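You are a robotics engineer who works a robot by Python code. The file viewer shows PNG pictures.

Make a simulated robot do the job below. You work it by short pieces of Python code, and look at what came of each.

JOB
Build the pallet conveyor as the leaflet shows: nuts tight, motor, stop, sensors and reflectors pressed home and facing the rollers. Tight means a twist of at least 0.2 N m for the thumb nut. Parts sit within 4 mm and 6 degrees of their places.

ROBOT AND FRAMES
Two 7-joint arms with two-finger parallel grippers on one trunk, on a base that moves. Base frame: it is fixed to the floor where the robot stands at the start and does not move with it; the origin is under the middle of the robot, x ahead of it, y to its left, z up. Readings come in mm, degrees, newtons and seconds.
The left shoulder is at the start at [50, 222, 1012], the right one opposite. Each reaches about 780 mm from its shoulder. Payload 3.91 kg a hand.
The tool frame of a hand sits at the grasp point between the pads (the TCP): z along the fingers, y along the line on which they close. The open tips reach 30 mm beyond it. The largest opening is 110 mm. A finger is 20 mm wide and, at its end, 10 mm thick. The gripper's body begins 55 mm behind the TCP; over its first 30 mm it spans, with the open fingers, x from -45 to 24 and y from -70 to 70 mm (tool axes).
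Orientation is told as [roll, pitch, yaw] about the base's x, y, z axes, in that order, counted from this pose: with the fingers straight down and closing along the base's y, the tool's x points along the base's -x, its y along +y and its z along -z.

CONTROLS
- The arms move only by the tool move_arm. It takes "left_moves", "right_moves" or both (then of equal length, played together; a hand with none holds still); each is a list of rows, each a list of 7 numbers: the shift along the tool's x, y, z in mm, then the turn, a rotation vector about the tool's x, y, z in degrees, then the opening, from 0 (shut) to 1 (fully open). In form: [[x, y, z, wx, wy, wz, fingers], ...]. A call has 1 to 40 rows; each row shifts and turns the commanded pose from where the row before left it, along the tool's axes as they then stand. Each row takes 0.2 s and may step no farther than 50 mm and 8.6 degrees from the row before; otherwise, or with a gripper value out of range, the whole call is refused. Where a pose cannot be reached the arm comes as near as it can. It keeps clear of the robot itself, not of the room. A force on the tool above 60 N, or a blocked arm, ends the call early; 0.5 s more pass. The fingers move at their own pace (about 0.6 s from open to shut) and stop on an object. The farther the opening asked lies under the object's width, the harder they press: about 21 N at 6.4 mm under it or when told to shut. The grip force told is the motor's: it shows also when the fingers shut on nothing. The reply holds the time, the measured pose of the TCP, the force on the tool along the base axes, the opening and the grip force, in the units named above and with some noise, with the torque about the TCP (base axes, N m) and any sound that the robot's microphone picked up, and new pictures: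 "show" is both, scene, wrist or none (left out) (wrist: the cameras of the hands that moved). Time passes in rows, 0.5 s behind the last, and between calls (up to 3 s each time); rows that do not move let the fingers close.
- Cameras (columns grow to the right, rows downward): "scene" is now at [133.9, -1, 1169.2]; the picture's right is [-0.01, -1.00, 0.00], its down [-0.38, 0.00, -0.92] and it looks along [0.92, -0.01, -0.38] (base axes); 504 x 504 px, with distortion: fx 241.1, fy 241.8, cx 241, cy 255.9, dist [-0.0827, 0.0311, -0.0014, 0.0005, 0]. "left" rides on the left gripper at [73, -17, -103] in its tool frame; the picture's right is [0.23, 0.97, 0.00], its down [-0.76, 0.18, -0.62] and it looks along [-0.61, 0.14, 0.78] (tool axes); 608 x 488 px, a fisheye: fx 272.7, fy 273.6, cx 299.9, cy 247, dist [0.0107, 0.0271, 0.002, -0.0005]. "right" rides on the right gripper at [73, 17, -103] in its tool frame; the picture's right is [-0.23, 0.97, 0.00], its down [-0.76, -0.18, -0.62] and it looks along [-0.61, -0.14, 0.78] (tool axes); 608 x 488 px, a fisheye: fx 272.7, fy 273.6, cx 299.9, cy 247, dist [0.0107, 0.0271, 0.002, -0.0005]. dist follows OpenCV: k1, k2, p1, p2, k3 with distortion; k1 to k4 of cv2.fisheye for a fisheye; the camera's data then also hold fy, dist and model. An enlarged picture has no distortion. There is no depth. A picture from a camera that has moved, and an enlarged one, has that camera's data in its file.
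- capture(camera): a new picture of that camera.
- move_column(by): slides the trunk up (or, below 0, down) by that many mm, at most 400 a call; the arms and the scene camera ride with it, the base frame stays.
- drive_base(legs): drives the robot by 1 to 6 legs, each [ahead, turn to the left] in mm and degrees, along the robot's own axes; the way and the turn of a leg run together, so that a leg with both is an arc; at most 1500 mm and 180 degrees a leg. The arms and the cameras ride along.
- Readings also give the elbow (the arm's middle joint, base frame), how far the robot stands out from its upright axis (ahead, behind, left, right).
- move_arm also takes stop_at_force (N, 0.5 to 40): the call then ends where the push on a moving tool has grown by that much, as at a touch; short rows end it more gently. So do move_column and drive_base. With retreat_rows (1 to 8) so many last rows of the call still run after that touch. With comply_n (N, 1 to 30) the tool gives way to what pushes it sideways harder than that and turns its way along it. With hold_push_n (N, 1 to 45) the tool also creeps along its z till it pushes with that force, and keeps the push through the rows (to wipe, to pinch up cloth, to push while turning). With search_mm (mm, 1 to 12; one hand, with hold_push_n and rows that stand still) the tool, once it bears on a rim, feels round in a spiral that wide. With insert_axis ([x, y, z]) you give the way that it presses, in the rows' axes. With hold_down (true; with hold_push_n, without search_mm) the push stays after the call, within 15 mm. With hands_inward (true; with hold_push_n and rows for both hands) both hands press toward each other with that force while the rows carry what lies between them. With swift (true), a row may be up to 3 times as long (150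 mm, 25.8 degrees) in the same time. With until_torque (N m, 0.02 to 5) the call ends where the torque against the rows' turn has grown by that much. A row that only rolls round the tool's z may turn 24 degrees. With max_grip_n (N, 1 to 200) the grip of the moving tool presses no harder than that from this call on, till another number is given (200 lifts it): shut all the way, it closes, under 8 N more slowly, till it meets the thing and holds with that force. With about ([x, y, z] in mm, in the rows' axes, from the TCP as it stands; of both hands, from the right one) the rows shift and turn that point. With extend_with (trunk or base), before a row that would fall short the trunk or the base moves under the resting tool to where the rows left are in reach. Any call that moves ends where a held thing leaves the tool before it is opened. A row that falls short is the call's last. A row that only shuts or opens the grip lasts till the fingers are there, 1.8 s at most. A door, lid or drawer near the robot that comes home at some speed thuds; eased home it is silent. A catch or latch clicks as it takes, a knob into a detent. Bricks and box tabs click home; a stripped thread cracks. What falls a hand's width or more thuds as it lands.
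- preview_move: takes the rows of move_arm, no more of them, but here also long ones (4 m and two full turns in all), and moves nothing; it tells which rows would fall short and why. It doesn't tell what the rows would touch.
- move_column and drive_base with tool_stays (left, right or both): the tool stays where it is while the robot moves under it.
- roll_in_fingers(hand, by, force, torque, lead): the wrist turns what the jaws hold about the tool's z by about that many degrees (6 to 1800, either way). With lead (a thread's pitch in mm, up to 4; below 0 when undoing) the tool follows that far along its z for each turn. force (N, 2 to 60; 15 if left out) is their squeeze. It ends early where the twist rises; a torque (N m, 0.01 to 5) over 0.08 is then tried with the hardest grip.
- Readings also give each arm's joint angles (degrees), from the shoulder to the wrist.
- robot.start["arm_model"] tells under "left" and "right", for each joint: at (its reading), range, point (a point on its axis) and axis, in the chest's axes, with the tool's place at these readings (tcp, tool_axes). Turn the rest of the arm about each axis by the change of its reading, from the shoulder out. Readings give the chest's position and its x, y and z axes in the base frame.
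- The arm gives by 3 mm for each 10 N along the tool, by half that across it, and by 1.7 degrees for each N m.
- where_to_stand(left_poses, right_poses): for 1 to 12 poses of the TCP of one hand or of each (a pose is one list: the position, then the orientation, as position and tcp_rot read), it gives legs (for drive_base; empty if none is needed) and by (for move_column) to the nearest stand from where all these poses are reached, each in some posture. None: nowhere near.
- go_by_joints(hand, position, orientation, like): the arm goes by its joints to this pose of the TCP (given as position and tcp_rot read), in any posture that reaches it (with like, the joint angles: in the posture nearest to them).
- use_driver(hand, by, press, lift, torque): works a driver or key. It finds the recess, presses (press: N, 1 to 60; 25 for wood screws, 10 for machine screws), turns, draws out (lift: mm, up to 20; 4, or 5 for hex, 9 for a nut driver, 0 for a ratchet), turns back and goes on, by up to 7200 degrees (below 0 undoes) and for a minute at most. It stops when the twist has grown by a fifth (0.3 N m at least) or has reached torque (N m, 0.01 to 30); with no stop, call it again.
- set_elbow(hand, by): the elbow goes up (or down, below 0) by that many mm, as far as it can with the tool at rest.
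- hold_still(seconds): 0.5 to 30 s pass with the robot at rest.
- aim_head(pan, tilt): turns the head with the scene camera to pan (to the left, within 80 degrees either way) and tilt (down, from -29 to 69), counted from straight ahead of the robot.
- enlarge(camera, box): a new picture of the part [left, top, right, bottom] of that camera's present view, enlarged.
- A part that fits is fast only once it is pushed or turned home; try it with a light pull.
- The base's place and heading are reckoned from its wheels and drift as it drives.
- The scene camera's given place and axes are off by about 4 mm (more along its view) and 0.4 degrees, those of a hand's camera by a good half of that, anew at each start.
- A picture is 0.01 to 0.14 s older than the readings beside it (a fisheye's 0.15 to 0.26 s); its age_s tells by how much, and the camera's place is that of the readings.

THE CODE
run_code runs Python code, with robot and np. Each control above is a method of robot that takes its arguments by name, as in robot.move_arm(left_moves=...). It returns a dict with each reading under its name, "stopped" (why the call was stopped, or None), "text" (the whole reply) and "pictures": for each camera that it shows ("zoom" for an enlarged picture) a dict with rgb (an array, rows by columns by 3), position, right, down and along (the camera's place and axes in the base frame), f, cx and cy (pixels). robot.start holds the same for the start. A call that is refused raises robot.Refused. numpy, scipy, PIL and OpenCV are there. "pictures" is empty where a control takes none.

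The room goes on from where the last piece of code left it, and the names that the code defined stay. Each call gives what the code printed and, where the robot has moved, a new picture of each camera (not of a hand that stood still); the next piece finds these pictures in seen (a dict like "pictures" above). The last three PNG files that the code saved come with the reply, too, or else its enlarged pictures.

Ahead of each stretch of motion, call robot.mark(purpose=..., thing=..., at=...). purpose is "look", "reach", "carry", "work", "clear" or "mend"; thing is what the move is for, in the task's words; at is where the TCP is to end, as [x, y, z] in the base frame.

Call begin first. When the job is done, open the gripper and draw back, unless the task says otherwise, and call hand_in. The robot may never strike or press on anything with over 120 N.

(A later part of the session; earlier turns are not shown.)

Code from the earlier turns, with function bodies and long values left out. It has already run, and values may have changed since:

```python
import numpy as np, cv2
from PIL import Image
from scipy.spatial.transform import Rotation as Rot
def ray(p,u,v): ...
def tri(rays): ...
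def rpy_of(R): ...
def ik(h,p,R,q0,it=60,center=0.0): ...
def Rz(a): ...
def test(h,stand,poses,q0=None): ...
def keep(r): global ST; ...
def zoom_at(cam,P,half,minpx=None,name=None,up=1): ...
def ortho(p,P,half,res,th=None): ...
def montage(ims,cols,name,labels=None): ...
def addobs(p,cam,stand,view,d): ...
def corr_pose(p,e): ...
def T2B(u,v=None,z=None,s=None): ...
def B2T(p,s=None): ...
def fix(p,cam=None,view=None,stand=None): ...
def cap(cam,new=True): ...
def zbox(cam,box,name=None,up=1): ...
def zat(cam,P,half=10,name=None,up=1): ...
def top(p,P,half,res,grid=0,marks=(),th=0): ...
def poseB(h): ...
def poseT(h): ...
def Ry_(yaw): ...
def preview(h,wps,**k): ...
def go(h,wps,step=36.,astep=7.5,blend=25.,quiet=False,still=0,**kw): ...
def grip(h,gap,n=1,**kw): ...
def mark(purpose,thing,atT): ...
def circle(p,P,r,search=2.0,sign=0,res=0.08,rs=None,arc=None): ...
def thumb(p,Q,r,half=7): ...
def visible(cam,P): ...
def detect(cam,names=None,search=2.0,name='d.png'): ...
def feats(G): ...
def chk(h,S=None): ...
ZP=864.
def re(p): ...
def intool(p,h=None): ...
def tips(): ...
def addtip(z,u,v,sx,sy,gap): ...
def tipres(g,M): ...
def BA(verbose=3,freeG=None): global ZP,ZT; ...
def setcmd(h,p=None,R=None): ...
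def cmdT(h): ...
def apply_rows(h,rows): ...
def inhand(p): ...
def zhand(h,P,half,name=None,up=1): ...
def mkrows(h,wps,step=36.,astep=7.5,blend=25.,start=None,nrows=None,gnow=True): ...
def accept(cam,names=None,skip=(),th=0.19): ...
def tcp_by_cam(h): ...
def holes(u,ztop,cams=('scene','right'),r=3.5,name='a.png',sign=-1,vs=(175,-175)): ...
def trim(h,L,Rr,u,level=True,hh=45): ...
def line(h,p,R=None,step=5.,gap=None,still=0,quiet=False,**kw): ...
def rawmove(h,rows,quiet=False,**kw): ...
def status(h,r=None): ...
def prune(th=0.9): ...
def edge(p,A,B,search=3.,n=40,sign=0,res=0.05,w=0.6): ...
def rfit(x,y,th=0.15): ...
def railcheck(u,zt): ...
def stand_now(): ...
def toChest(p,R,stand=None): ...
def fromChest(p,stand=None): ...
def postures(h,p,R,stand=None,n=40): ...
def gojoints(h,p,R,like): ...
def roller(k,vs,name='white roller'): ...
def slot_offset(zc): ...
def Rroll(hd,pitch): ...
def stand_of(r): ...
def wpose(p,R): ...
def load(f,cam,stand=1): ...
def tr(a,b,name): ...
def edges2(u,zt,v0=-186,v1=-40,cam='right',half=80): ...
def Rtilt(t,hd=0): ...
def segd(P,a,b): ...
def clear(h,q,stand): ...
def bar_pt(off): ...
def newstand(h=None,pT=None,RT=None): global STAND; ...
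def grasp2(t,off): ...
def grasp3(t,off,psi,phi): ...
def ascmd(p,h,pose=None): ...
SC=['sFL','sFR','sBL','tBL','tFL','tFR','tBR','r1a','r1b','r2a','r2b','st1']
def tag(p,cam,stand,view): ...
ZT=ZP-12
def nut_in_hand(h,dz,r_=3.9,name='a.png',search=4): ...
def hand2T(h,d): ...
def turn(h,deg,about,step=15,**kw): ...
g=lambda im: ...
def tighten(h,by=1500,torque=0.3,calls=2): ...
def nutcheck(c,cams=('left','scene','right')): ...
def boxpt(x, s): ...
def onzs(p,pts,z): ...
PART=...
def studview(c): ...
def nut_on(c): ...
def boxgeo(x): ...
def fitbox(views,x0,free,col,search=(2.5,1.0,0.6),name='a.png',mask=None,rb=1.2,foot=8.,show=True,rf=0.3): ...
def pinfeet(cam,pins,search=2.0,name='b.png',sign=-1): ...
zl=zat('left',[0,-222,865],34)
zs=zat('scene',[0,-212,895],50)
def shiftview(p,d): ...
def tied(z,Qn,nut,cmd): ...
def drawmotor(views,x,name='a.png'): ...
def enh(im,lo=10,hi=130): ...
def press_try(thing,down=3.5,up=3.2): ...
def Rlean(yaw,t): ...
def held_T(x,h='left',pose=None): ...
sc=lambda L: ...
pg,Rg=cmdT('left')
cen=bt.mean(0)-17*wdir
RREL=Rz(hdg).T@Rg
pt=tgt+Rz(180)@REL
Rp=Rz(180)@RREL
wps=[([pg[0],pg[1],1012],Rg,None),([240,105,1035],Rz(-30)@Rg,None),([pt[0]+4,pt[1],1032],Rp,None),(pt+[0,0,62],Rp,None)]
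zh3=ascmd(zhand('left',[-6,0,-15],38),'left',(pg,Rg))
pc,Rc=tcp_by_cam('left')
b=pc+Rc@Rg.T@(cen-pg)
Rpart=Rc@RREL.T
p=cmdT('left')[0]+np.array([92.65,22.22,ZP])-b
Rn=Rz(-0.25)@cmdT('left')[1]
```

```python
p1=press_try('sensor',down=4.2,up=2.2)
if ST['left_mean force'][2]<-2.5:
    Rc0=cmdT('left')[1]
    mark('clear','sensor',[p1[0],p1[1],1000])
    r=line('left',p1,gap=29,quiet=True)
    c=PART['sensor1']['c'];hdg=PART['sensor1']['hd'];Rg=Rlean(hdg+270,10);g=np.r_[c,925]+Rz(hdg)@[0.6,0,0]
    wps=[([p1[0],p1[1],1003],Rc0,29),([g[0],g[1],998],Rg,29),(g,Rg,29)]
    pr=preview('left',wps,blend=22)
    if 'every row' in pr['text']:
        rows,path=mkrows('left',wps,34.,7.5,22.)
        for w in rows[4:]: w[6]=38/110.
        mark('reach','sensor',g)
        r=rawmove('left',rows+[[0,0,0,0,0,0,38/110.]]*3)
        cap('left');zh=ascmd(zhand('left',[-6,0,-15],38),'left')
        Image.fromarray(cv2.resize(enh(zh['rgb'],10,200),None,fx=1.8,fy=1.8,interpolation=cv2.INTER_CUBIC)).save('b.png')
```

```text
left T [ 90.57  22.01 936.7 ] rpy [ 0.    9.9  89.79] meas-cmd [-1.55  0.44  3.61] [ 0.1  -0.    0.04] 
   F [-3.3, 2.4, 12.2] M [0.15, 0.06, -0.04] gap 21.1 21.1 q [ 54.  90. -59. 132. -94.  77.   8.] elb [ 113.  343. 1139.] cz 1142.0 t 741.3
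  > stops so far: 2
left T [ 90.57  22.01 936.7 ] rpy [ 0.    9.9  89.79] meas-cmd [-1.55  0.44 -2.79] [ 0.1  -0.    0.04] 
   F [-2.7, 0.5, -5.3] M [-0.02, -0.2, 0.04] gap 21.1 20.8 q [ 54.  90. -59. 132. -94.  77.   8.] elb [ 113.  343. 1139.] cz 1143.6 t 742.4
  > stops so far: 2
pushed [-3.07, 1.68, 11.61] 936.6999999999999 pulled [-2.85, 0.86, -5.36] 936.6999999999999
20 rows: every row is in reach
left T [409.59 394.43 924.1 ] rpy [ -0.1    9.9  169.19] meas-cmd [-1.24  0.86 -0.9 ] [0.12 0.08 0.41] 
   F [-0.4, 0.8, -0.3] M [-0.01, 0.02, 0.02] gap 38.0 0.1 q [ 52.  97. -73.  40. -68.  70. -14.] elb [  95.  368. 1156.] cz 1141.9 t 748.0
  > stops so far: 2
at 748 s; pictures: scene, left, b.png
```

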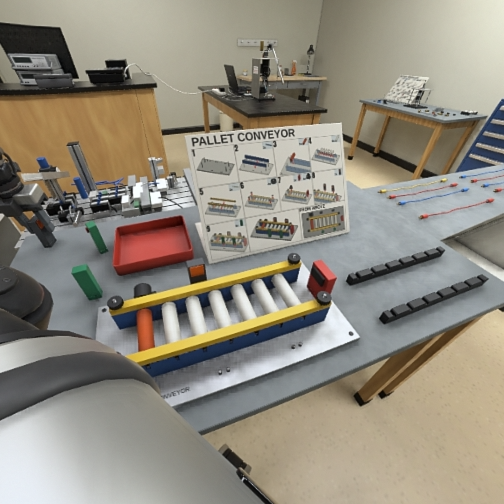

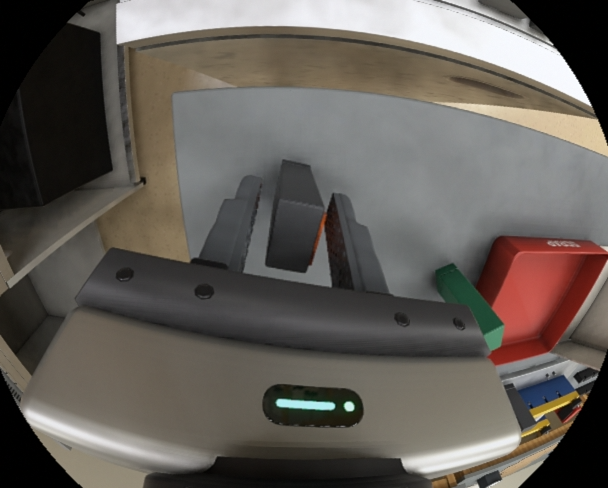

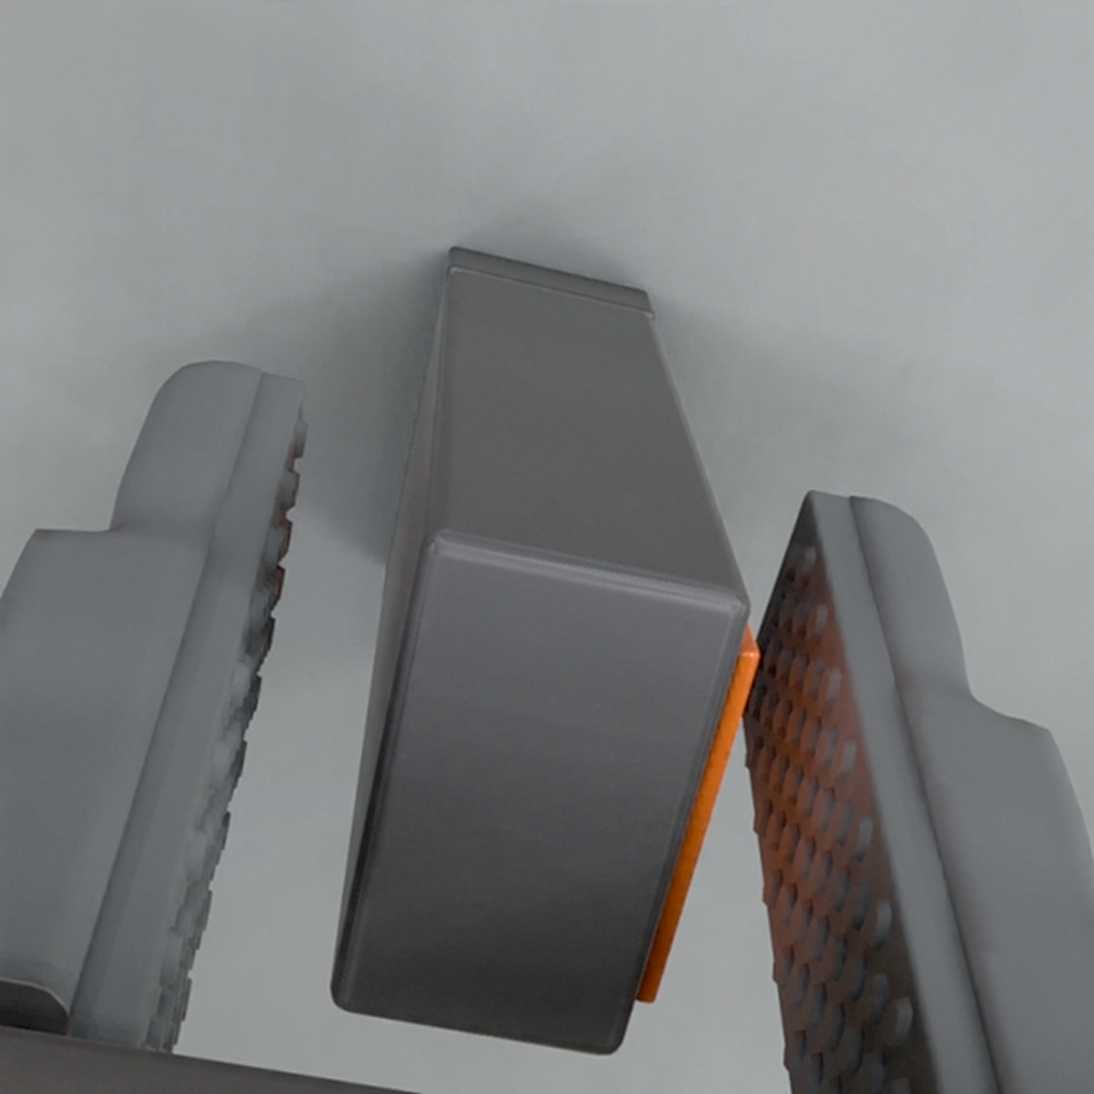

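```python
bt=onzs(zh,sc([(451,246),(650,291)]),ZT);tp=onzs(zh,sc([(425,532),(752,590),(330,1008),(622,1056)]),ZT+85)
pg,Rg=cmdT('left');cen=bt.mean(0)-17*(Rz(hdg)@[0,1,0]);rel=Rz(hdg).T@(cen-pg)
print(bt,tp,'rel',rel,Rz(hdg).T@(tp.mean(0)-pg),'hd',np.degrees(np.arctan2(*(bt[1]-bt[0])[1::-1])),np.degrees(np.arctan2(*(tp[1]-tp[3]+tp[0]-tp[2])[1::-1]))-90)
if abs(rel[0]+0.5)<1.0:
    r=grip('left',0,n=2)
    cap('left');zh=ascmd(zhand('left',[-6,0,-15],38),'left')
    Image.fromarray(cv2.resize(enh(zh['rgb'],10,200),None,fx=1.8,fy=1.8,interpolation=cv2.INTER_CUBIC)).save('b.png')
```

```text
[[430.8  399.99 849.13]
 [426.92 380.21 849.13]] [[430.06 400.29 934.13]
 [426.75 380.7  934.13]
 [396.85 406.89 934.13]
 [393.   387.1  934.13]] rel [ -0.1    1.37 -75.87] [-0.34  0.79  9.13] hd -101.09972082583062 -100.99205656416711
left T [409.57 394.33 924.1 ] rpy [ -0.1    9.9  169.19] meas-cmd [-1.25  0.76 -0.9 ] [0.12 0.08 0.41] 
   F [0.6, -0.9, 0.7] M [-0.01, -0.03, 0.0] gap 21.2 21.0 q [ 52.  97. -73.  40. -68.  70. -14.] elb [  95.  368. 1156.] cz 1141.9 t 748.8
  > stops so far: 2
at 749 s; pictures: scene, left, b.png
```

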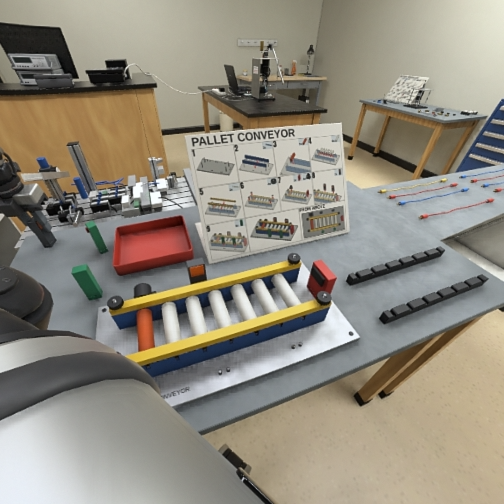

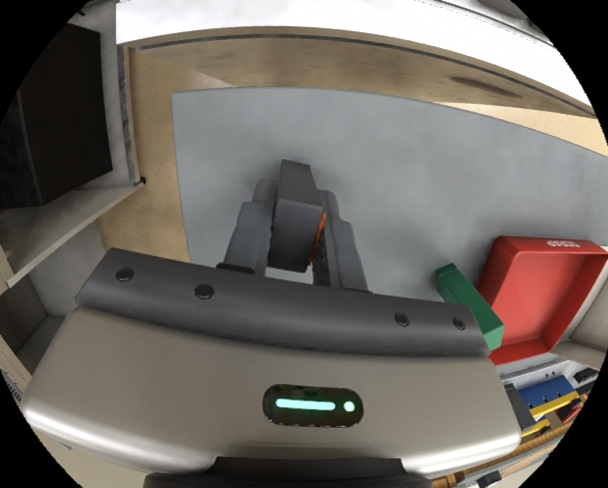

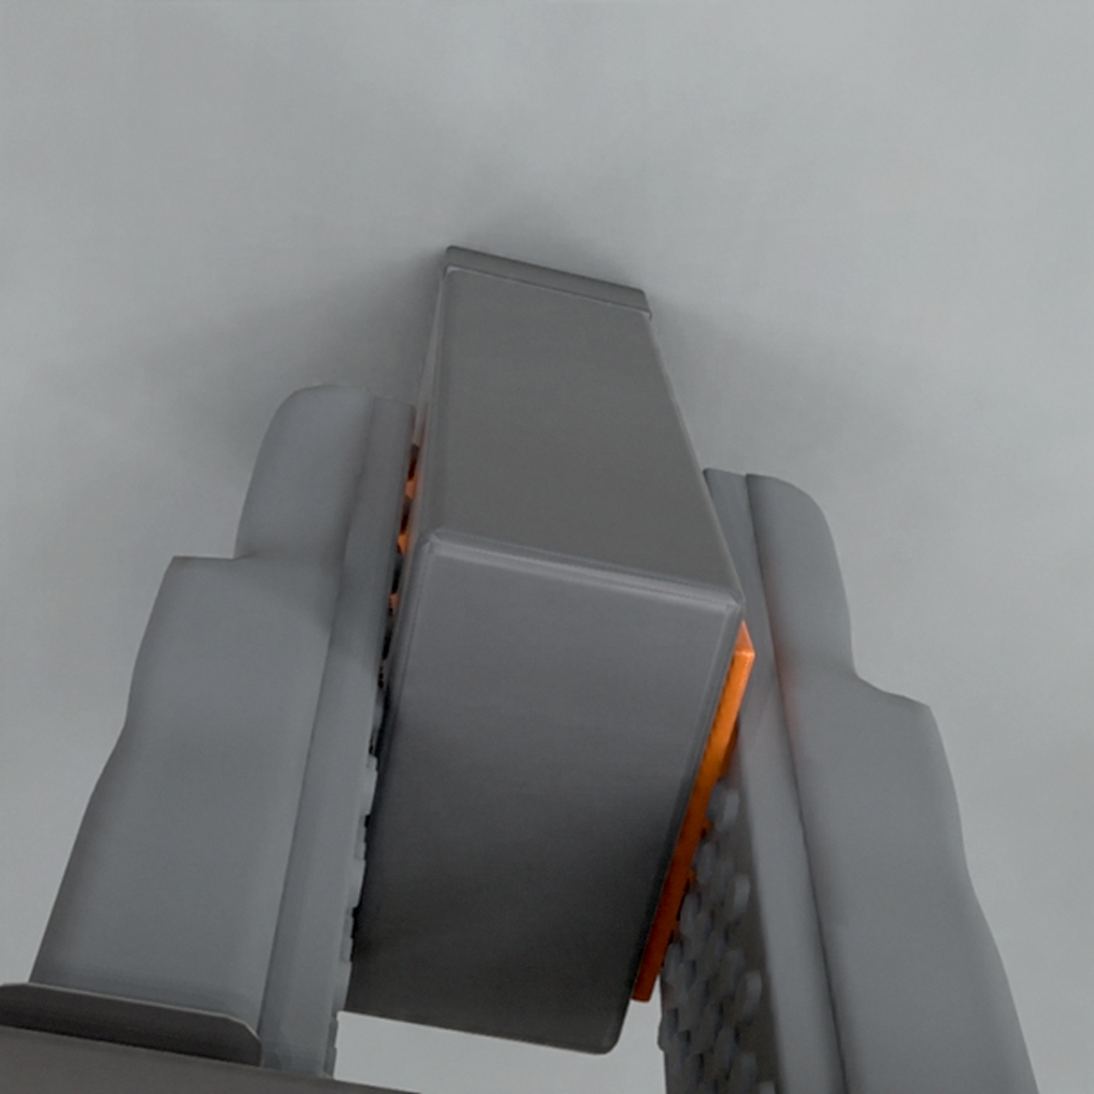

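```python
bt=onzs(zh,sc([(447,245),(645,290)]),ZT+0.7)
cen=bt.mean(0)-17*(Rz(hdg)@[0,1,0]);REL=Rz(hdg).T@(pg-cen);RREL=Rz(hdg).T@Rg;print(REL)
tgt=np.array([92,-112.5,ZP]);pt=tgt+Rz(180)@REL;Rp=Rz(180)@RREL;print(pt,rpy_of(Rp))
wps=[([pg[0]-4,pg[1]-2,1040],Rg,None),([165,110,1048],Rz(-50)@Rg,None),([pt[0]+4,pt[1],1042],Rp,None),(pt+[0,0,48],Rp,None)]
r=preview('left',wps,blend=30)
mark('carry','sensor',pt)
if 'every row' in r['text']:
    r=go('left',wps,blend=30,still=3)
    cap('left');detect('left',search=3)
    zh3=ascmd(zhand('left',[-6,0,-15],38),'left',(pg,Rg))
    Image.fromarray(cv2.resize(enh(zh3['rgb'],10,220),None,fx=1.8,fy=1.8,interpolation=cv2.INTER_CUBIC)).save('a.png')
```

```text
[ 0.61 -1.49 75.17]
[  91.39 -111.01  936.3 ] [-0. 10. 90.]
24 rows: every row is in reach
left T [  91.42 -111.28  984.  ] rpy [-0.1   9.9  90.09] meas-cmd [ 0.03 -0.27 -0.3 ] [ 0.1  -0.1   0.11] 
   F [0.4, -0.6, -0.6] M [-0.01, 0.0, 0.0] gap 20.8 20.9 q [ 67.  57. -55. 112. -99.  99.  15.] elb [ 146.  188. 1083.] cz 1142.1 t 754.3
  > stops so far: 2
at 754 s; pictures: scene, left, d.png, a.png
```

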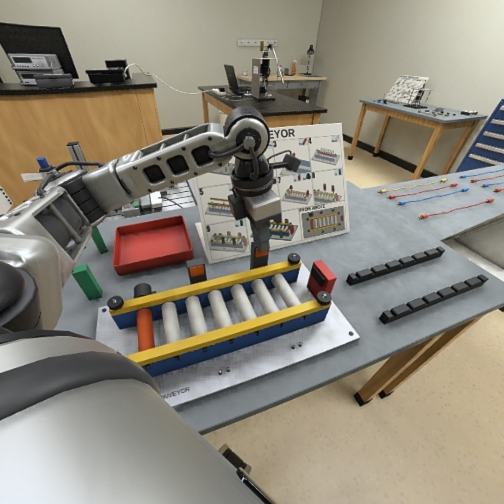

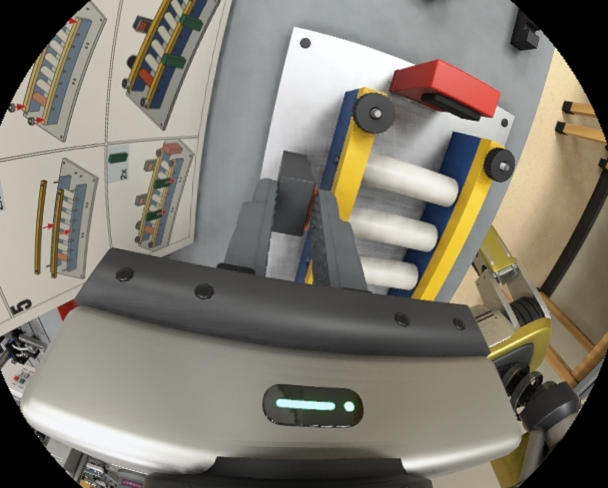

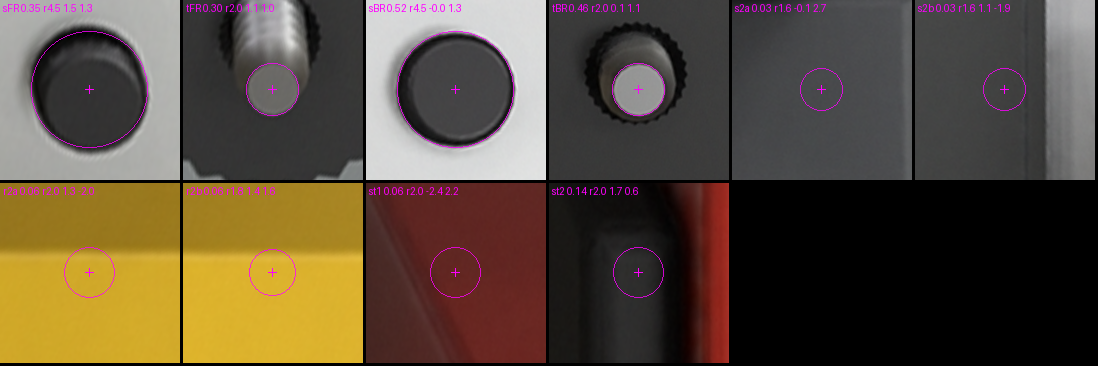

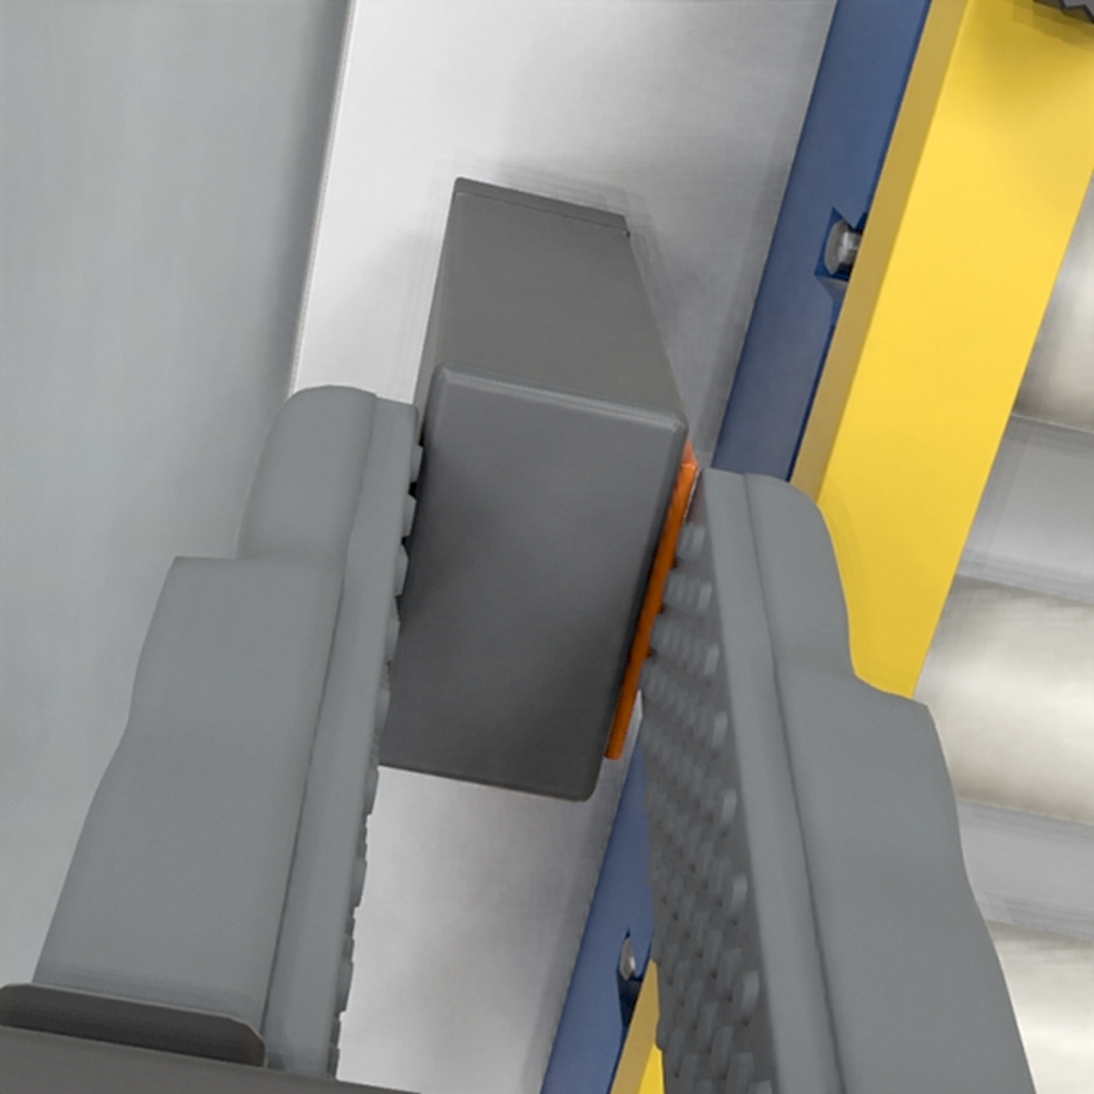

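```python
accept('left',names=('sFR','tFR','sBR','tBR'));cap('scene');detect('scene',names=('sFR','sBL','tBL','tFR','r1a','r1b','r2a','r2b'),search=2.5);accept('scene');BA(2)
pc,Rc=tcp_by_cam('left')
zl=re(zh3);zs=zat('scene',[92,-112.5,925],50)
montage([cv2.resize(enh(z['rgb'],10,220),None,fx=s,fy=s,interpolation=cv2.INTER_CUBIC) for z,s in((zs,2),)],1,'b.png')
for zz in (875,880,885,890):
    print(zz,onzs(zl,sc([(457,177),(625,214)]),zz),onzs(zl,sc([(434,364),(689,420),(590,802)]),zz+85))
```

```text
{'H': 77.05, 'hp': 7.77, 'tw': 9.74, 'pb': 1.01, 'tz': 29.71} ZP 861.14 0.48 stand 6 [690.69 -37.55   9.32] [0.32 0.33 0.05]
l120 [-0.16 -0.26 -1.35  0.01  0.06  0.04] [0.23 0.03 0.02 0.09]
s121 [-0.28  0.07 -0.24 -0.01  0.01 -0.01] [0.21 0.05 0.17 0.24 0.14 0.21 0.13 0.07]
TCP by camera [  91.75 -110.53  982.78] [-0.1   9.82 90.11] cmd [  91.37 -111.05  984.3 ]
Traceback (most recent call last):
  File "code170", line 3, in <module>
    zl=re(zh3);zs=zat('scene',[92,-112.5,925],50)
  File "code21", line 43, in re
    def re(p): return fix(p['raw'])
                          ~^^^^^^^
KeyError: 'raw'
at 754 s; pictures: d.png
```

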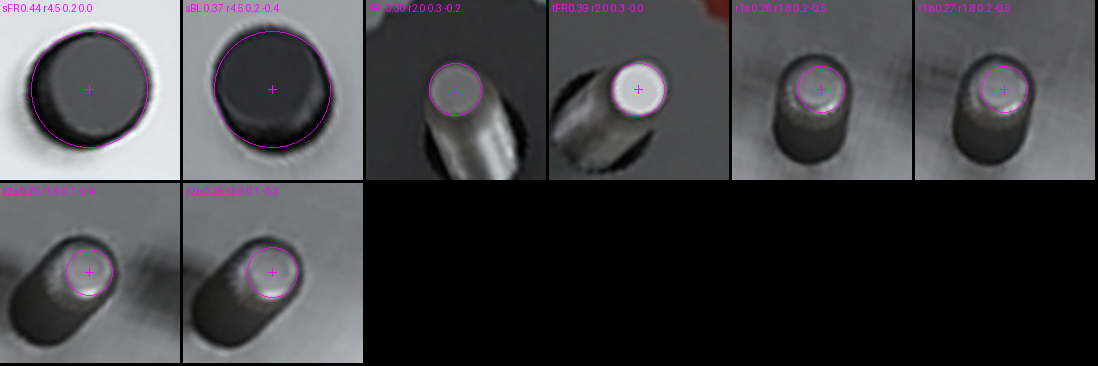

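```python
zl=ascmd(zh3,'left',(pc,Rc));zs=zat('scene',[92,-112.5,925],50)
Image.fromarray(cv2.resize(enh(zs['rgb'],10,220),None,fx=2,fy=2,interpolation=cv2.INTER_CUBIC)).save('b.png')
for zz in (875,880,885,890):
    print(zz,onzs(zl,sc([(457,177),(625,214)]),zz),onzs(zl,sc([(434,364),(689,420),(590,802)]),zz+85))
```

```text
875 [[ 102.26 -130.24  875.  ]
 [  82.84 -130.52  875.  ]] [[ 102.75 -130.04  960.  ]
 [  83.44 -130.07  960.  ]
 [  83.34  -97.54  960.  ]]
880 [[ 102.34 -130.99  880.  ]
 [  83.35 -131.27  880.  ]] [[ 102.87 -131.27  965.  ]
 [  84.25 -131.3   965.  ]
 [  84.15  -99.93  965.  ]]
885 [[ 102.43 -131.75  885.  ]
 [  83.87 -132.02  885.  ]] [[ 102.99 -132.49  970.  ]
 [  85.06 -132.52  970.  ]
 [  84.97 -102.33  970.  ]]
890 [[ 102.51 -132.51  890.  ]
 [  84.39 -132.77  890.  ]] [[ 103.1  -133.72  975.  ]
 [  85.87 -133.75  975.  ]
 [  85.78 -104.73  975.  ]]
at 754 s; pictures: b.png
```

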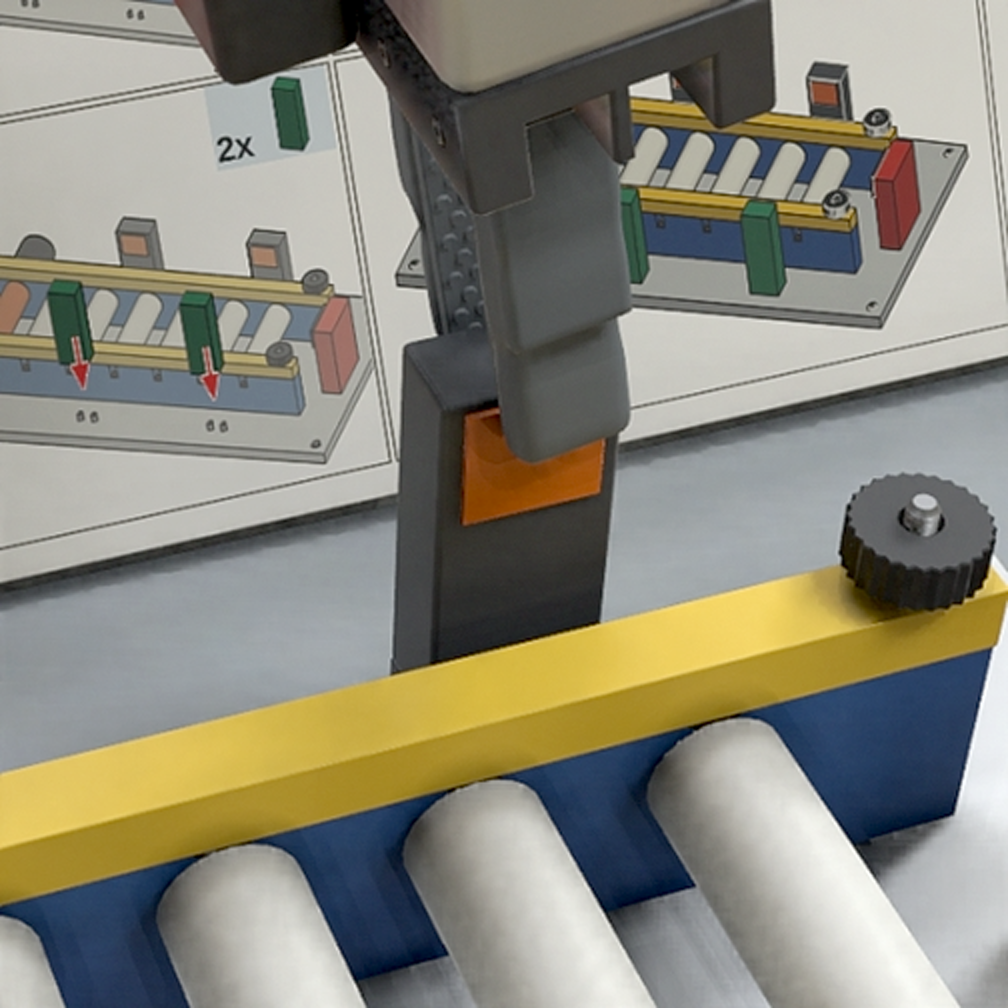

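```python
def mk(vi,s,P):
    if vi==1: return P[2]>905 and not (s[2]>.97 and P[1]<-105) and not (P[1]<-120 and P[2]>945)
    return True
for fr in([0,1,2,3],[0,1,2,3,7,8]):
    xx=fitbox([zl,zs],[92.6,-113.3,873,180,19.6,33.8,86,0,0],fr,'dark',search=(2,1.2,.6),mask=mk,rb=1.6)
print(tri([ray(zl,*sc([(590,802)])[0]),ray(zs,(440+.5)/2-.5,(408+.5)/2-.5)]))
```

```text
box [  91.62 -112.66  871.57  182.87   19.6    33.8    86.      0.      0.  ] n 180 inl 113 med 0.118
box [  91.34 -112.86  871.47  182.88   19.6    33.8    86.     -0.23    0.29] n 179 inl 128 med 0.074
(array([ 83.31, -96.22, 958.19]), [0.5, 0.5])
at 754 s; pictures: a.png
```

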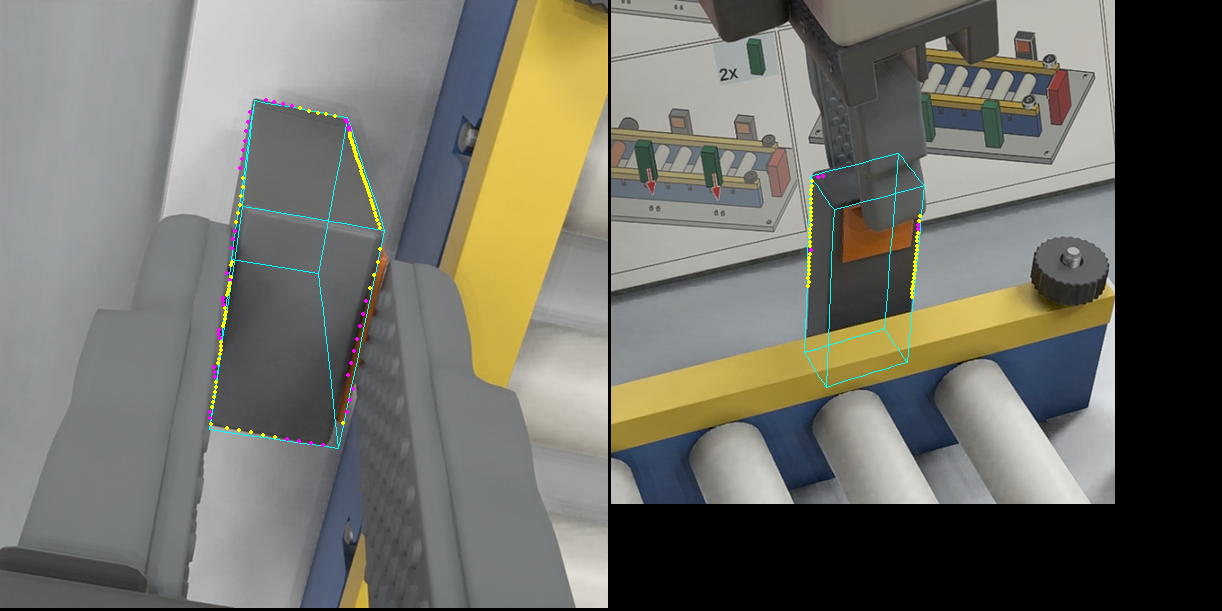

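```python
p=cmdT('left')[0]+np.array([-0.4,0.5,ZP-872.5]);print(p)
mark('carry','sensor',p)
r=line('left',p+[0,0,9],step=3,quiet=True,stop_at_force=6)
if not r['stopped']: r=line('left',p+[0,0,-2],step=2.5,stop_at_force=6)
cap('scene');zs=zat('scene',[92,-112.5,925],50)
Image.fromarray(cv2.resize(enh(zs['rgb'],10,220),None,fx=2,fy=2,interpolation=cv2.INTER_CUBIC)).save('b.png')
```

```text
[  90.97 -110.55  972.94]
left T [  91.08 -108.93  971.8 ] rpy [-0.1   9.9  90.08] meas-cmd [0.11 1.61 0.86] [ 0.1  -0.1   0.11] 
   F [-0.2, 0.9, 4.4] M [0.07, 0.0, 0.01] gap 20.8 21.5 q [  65.   57.  -56.  112. -100.   97.   15.] elb [ 143.  193. 1080.] cz 1142.2 t 756.4
  > heard: snap
  > stops so far: 2
at 756 s; pictures: scene, left, b.png
```

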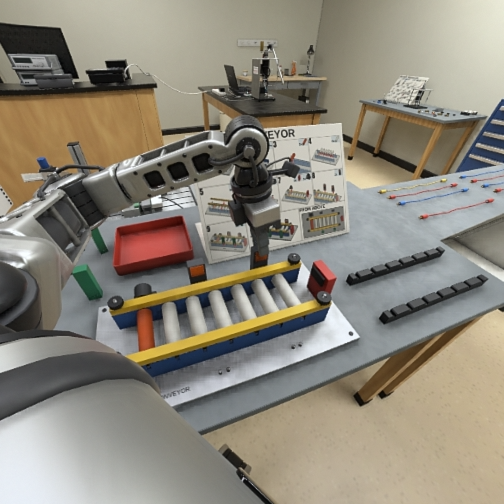

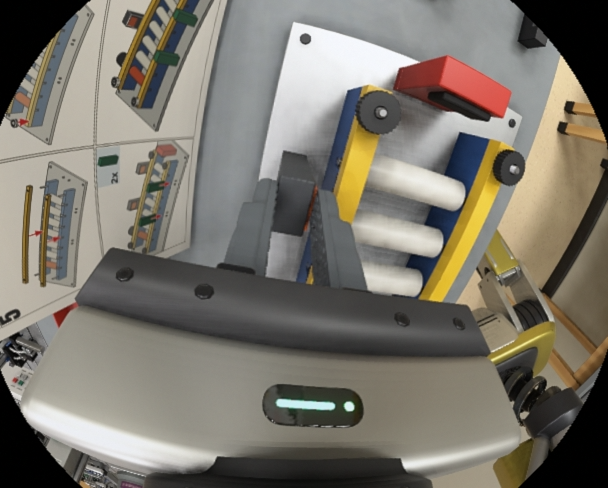

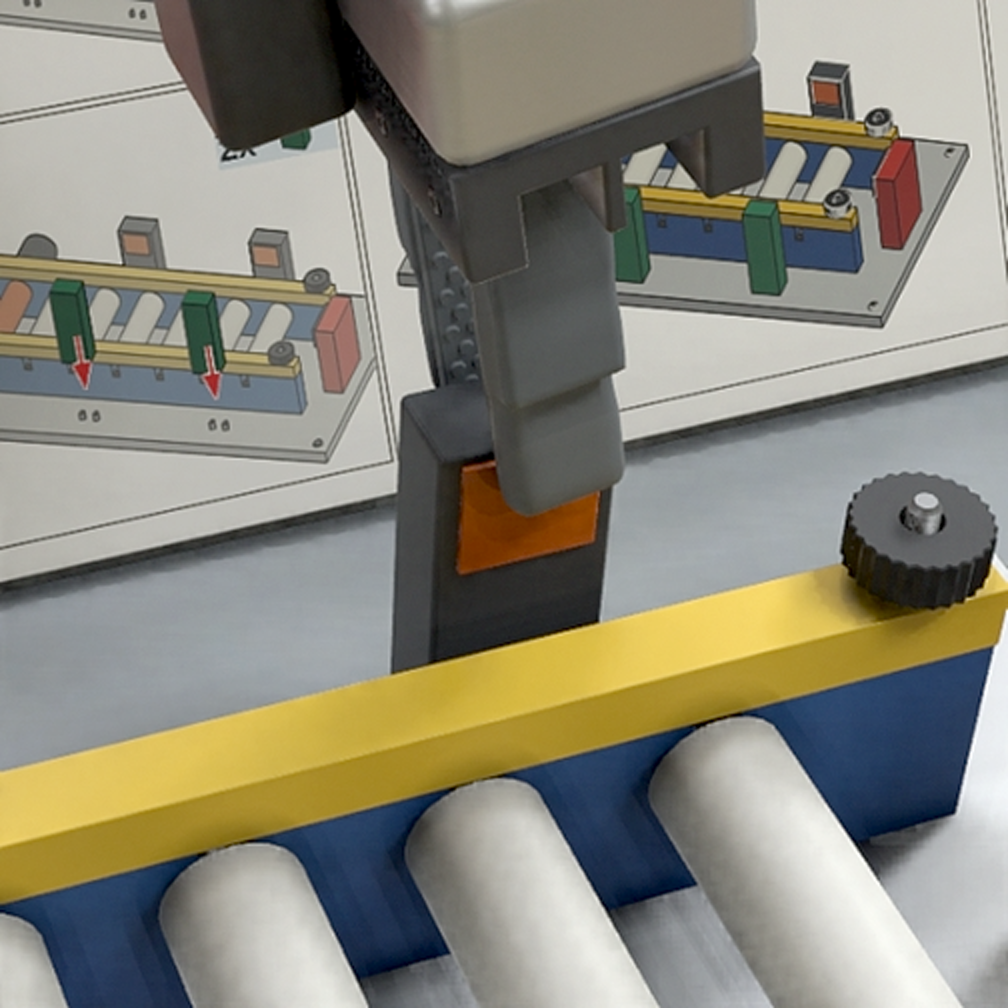

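```python
p1=press_try('sensor',down=3.0,up=3.3)
if ST['left_mean force'][2]<-2.0:
    mark('clear','sensor',[p1[0],p1[1],1025])
    r=line('left',p1+[0,0,2],gap=44,quiet=True,still=1)
    r=go('left',[([p1[0],p1[1],1025],Rlean(80,4),44)],still=3)
    cap('left');detect('left',search=3);cap('scene')
    zl=zat('left',[92,-112.5,900],50);zs=zat('scene',[92,-45,930],95)
    montage([enh(zl['rgb'],10,220),enh(zs['rgb'],10,220)],2,'a.png')
```

```text
left T [  91.1  -108.84  971.8 ] rpy [-0.1   9.9  90.08] meas-cmd [0.13 1.71 3.86] [ 0.1  -0.1   0.11] 
   F [-0.7, 1.3, 10.2] M [0.17, 0.08, -0.07] gap 20.8 21.0 q [  65.   57.  -56.  112. -100.   97.   15.] elb [ 143.  193. 1080.] cz 1142.0 t 757.4
  > stops so far: 2
left T [  91.08 -108.93  971.8 ] rpy [-0.1   9.9  90.08] meas-cmd [ 0.11  1.61 -2.44] [ 0.1  -0.1   0.11] 
   F [-0.2, 0.1, -3.1] M [0.01, -0.02, 0.0] gap 20.8 21.0 q [  65.   57.  -56.  112. -100.   97.   15.] elb [ 143.  193. 1080.] cz 1142.4 t 758.5
  > stops so far: 2
pushed [-0.19, 1.17, 9.97] 971.8 pulled [-0.68, 0.16, -2.71] 971.8
left T [  89.57 -109.5  1022.2 ] rpy [-0.    4.1  80.08] meas-cmd [-1.4   1.05 -2.8 ] [-0.1   0.02  0.08] 
   F [0.0, -0.1, -0.1] M [-0.01, -0.01, 0.0] gap 43.8 0.1 q [ 79.  54. -62. 106. -91. 106.   6.] elb [ 146.  170. 1116.] cz 1141.1 t 761.1
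  > stops so far: 2
at 761 s; pictures: scene, left, d.png, a.png
```

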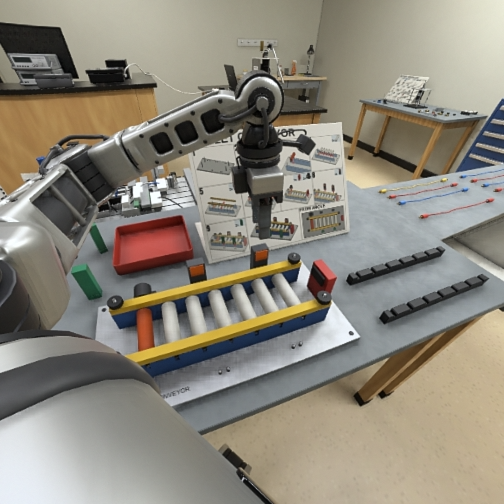

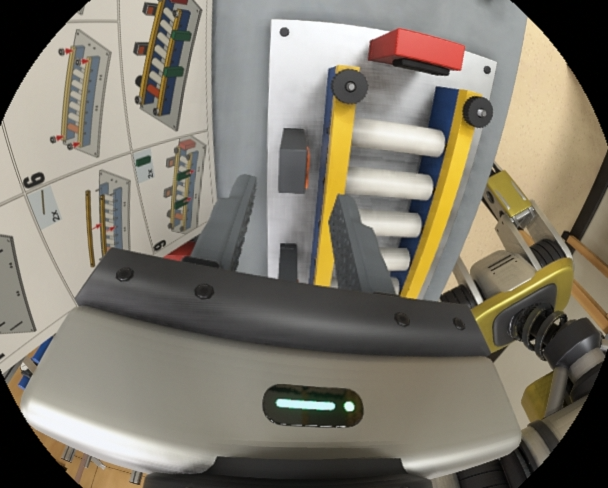

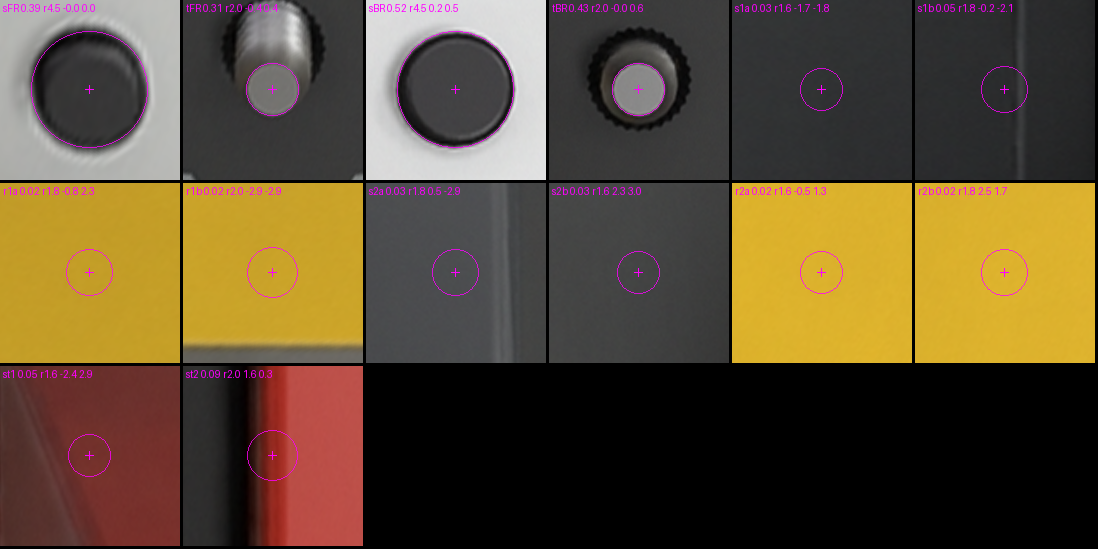

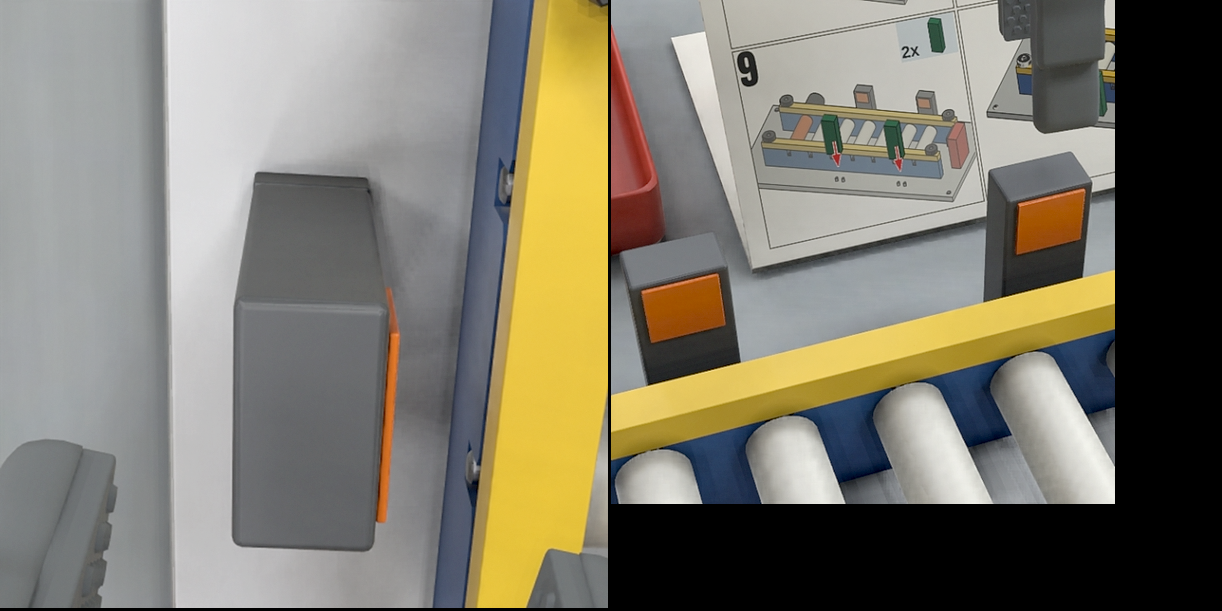

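```python
accept('left',names=('sFR','tFR','sBR','tBR'));BA(1);pT,RT=tcp_by_cam('left')
q=test('left',(-359,109.3,-27,1141),[('here',(90,-110,1022,80)),('g1',(164,247.6,910,2.1)),('g1up',(164,247.6,1050,2.1)),('r2',(-92,-112.5,922,0)),('g2',(328.6,244.2,910,113.9)),('g2up',(328.6,244.2,1050,113.9)),('r1',(-92,22.5,922,0))],q0=np.array([85,30,-80,90,-90,95,0.]))
g1=PART['green1']['c']
mark('reach','reflector',[g1[0],g1[1],910])
r=keep(robot.drive_base(legs=[[0,29]],tool_stays='left'))
print(r['stopped'],ST['robot x, y, heading'])
newstand('left',pT,RT);setcmd('left');setcmd('right');status('left',r)
r=keep(robot.aim_head(pan=10,tilt=48))
print(stand_now())
cap('scene');detect('scene',names=SC,search=6,name='d.png')
cap('left');detect('left',names=('sFR','tFR','sBR','tBR'),search=6,name='e.png')
```

```text
{'H': 77.05, 'hp': 7.77, 'tw': 9.75, 'pb': 1.01, 'tz': 29.72} ZP 861.17 0.48 stand 6 [690.67 -37.5    9.33] [0.3  0.32 0.05]
l123 [ 0.06 -0.7   0.14 -0.01 -0.02  0.06] [0.23 0.09 0.03 0.09]
TCP by camera [  91.24 -109.02 1022.21] [ 0.09  4.05 80.08] cmd [  90.96 -110.61 1025.  ]
here       [ 106.    9. -101.   70.  -73.   88.  -13.] 0.0 0.0 elbow [  54.  176. 1217.]
g1         [  81.   73.  -87.  107.  -94.   85. -118.] 0.0 0.0 elbow [   5.  487. 1125.]
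g1up       [ 110.   71.  -96.  104.  -80.  102. -118.] 0.0 0.0 elbow [   7.  482. 1179.]
r2         [  96.    1. -101.   97.  -85.   78.  -57.] 0.0 0.0 elbow [  44.  136. 1168.]
g2         [ 86.  48. -92.  51. -89.  85. -36.] 0.0 0.0 elbow [  71.  372. 1127.]
g2up       [ 106.   45. -101.   47.  -82.   98.  -38.] 0.0 0.0 elbow [  69.  363. 1198.]
r1         [  97.   23. -103.  129.  -91.   78.  -48.] 0.0 0.0 elbow [  81.  246. 1172.]
None [318.5, 14.9, -18.1]
stand 7 [691.2  -42.53   9.02]
left T [  91.24 -109.02 1022.8 ] rpy [ 0.1   4.1  80.08] meas-cmd [0. 0. 0.] [ 0. -0. -0.] 
   F [0.3, -0.1, -0.1] M [0.05, 0.0, 0.0] gap 43.8 0.1 q [ 87.  10. -71.  73. -98. 103. -11.] elb [  65.  181. 1133.] cz 1141.1 t 766.1
  > stops so far: 2
(np.float64(-358.46348519697847), np.float64(111.4131019789806), np.float64(-26.964221031411782), np.float64(1141.1))
at 767 s; pictures: scene, right, left, d.png, e.png
```

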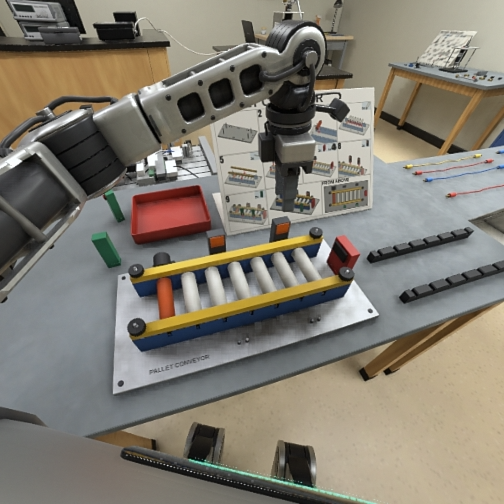

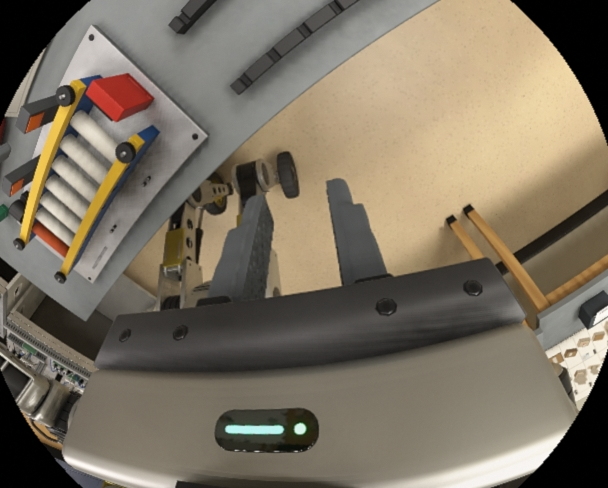

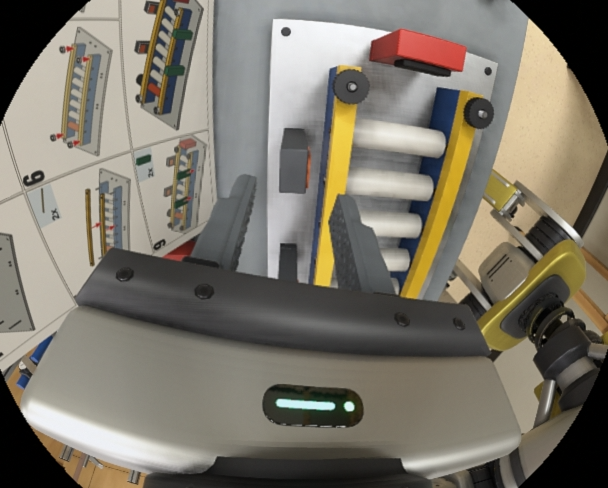

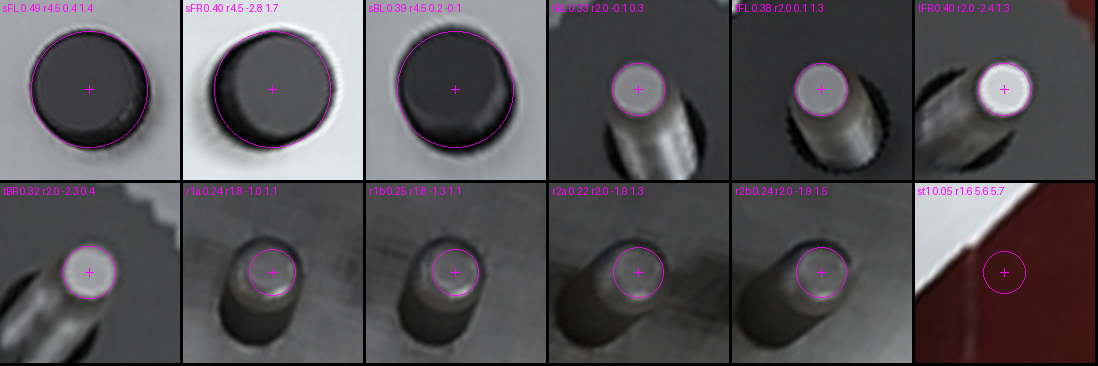

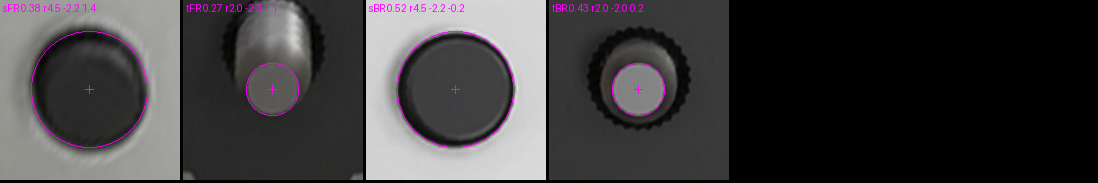

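```python
accept('scene',names=SC);accept('left');BA(2);setcmd('left');setcmd('right')
c=PART['green1']['c'];yaw=PART['green1']['hd']
wps=[([c[0],c[1],1005],yaw,44),([c[0],c[1],910],yaw,44)]
r=preview('left',wps+[([c[0],c[1],1050],yaw,44),([-94,-112.5,1050],0,44),([-92,-112.5,922],0,44)],blend=22)
if 'every row' in r['text']:
    r=go('left',wps,blend=22,step=32,still=3)
    cap('left');zh=zhand('left',[-3,0,-12],42)
    xh=fitbox([zh],[0,0,ZT-910,0,19.6,27.7,86,0,0],[0,1,3],'green',search=(3,1.5,.6))
    x_=fitbox([zh],xh,[0,1,2,3],'green',search=(1,.6),show=False)
```

```text
{'H': 77.07, 'hp': 7.77, 'tw': 9.75, 'pb': 1.01, 'tz': 29.72} ZP 861.16 0.48 stand 7 [690.11 -42.07   8.63] [0.6  0.69 0.07]
s125 [-0.03 -0.09  0.02  0.01  0.01 -0.  ] [0.06 0.16 0.09 0.06 0.24 0.09 0.1  0.23 0.31 0.05 0.18]
l126 [ 0.13 -0.16  0.23 -0.    0.03  0.01] [0.15 0.12 0.04 0.02]
35 rows: every row is in reach
left T [162.42 245.89 910.  ] rpy [0.2  0.2  2.27] meas-cmd [-1.57 -1.73  0.  ] [0.19 0.21 0.13] 
   F [-0.4, 0.6, 0.5] M [0.03, 0.02, -0.03] gap 43.8 0.1 q [  71.   72.  -76.  107.  -96.   88. -118.] elb [   0.  486. 1110.] cz 1143.6 t 771.5
  > stops so far: 2
box [  1.29   1.11 -60.84   1.33  19.6   27.7   86.     0.     0.  ] n 112 inl 97 med 0.078
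box [  1.16   1.07 -60.52   1.53  19.6   27.7   86.     0.     0.  ] n 111 inl 98 med 0.086
at 772 s; pictures: scene, left, a.png
```

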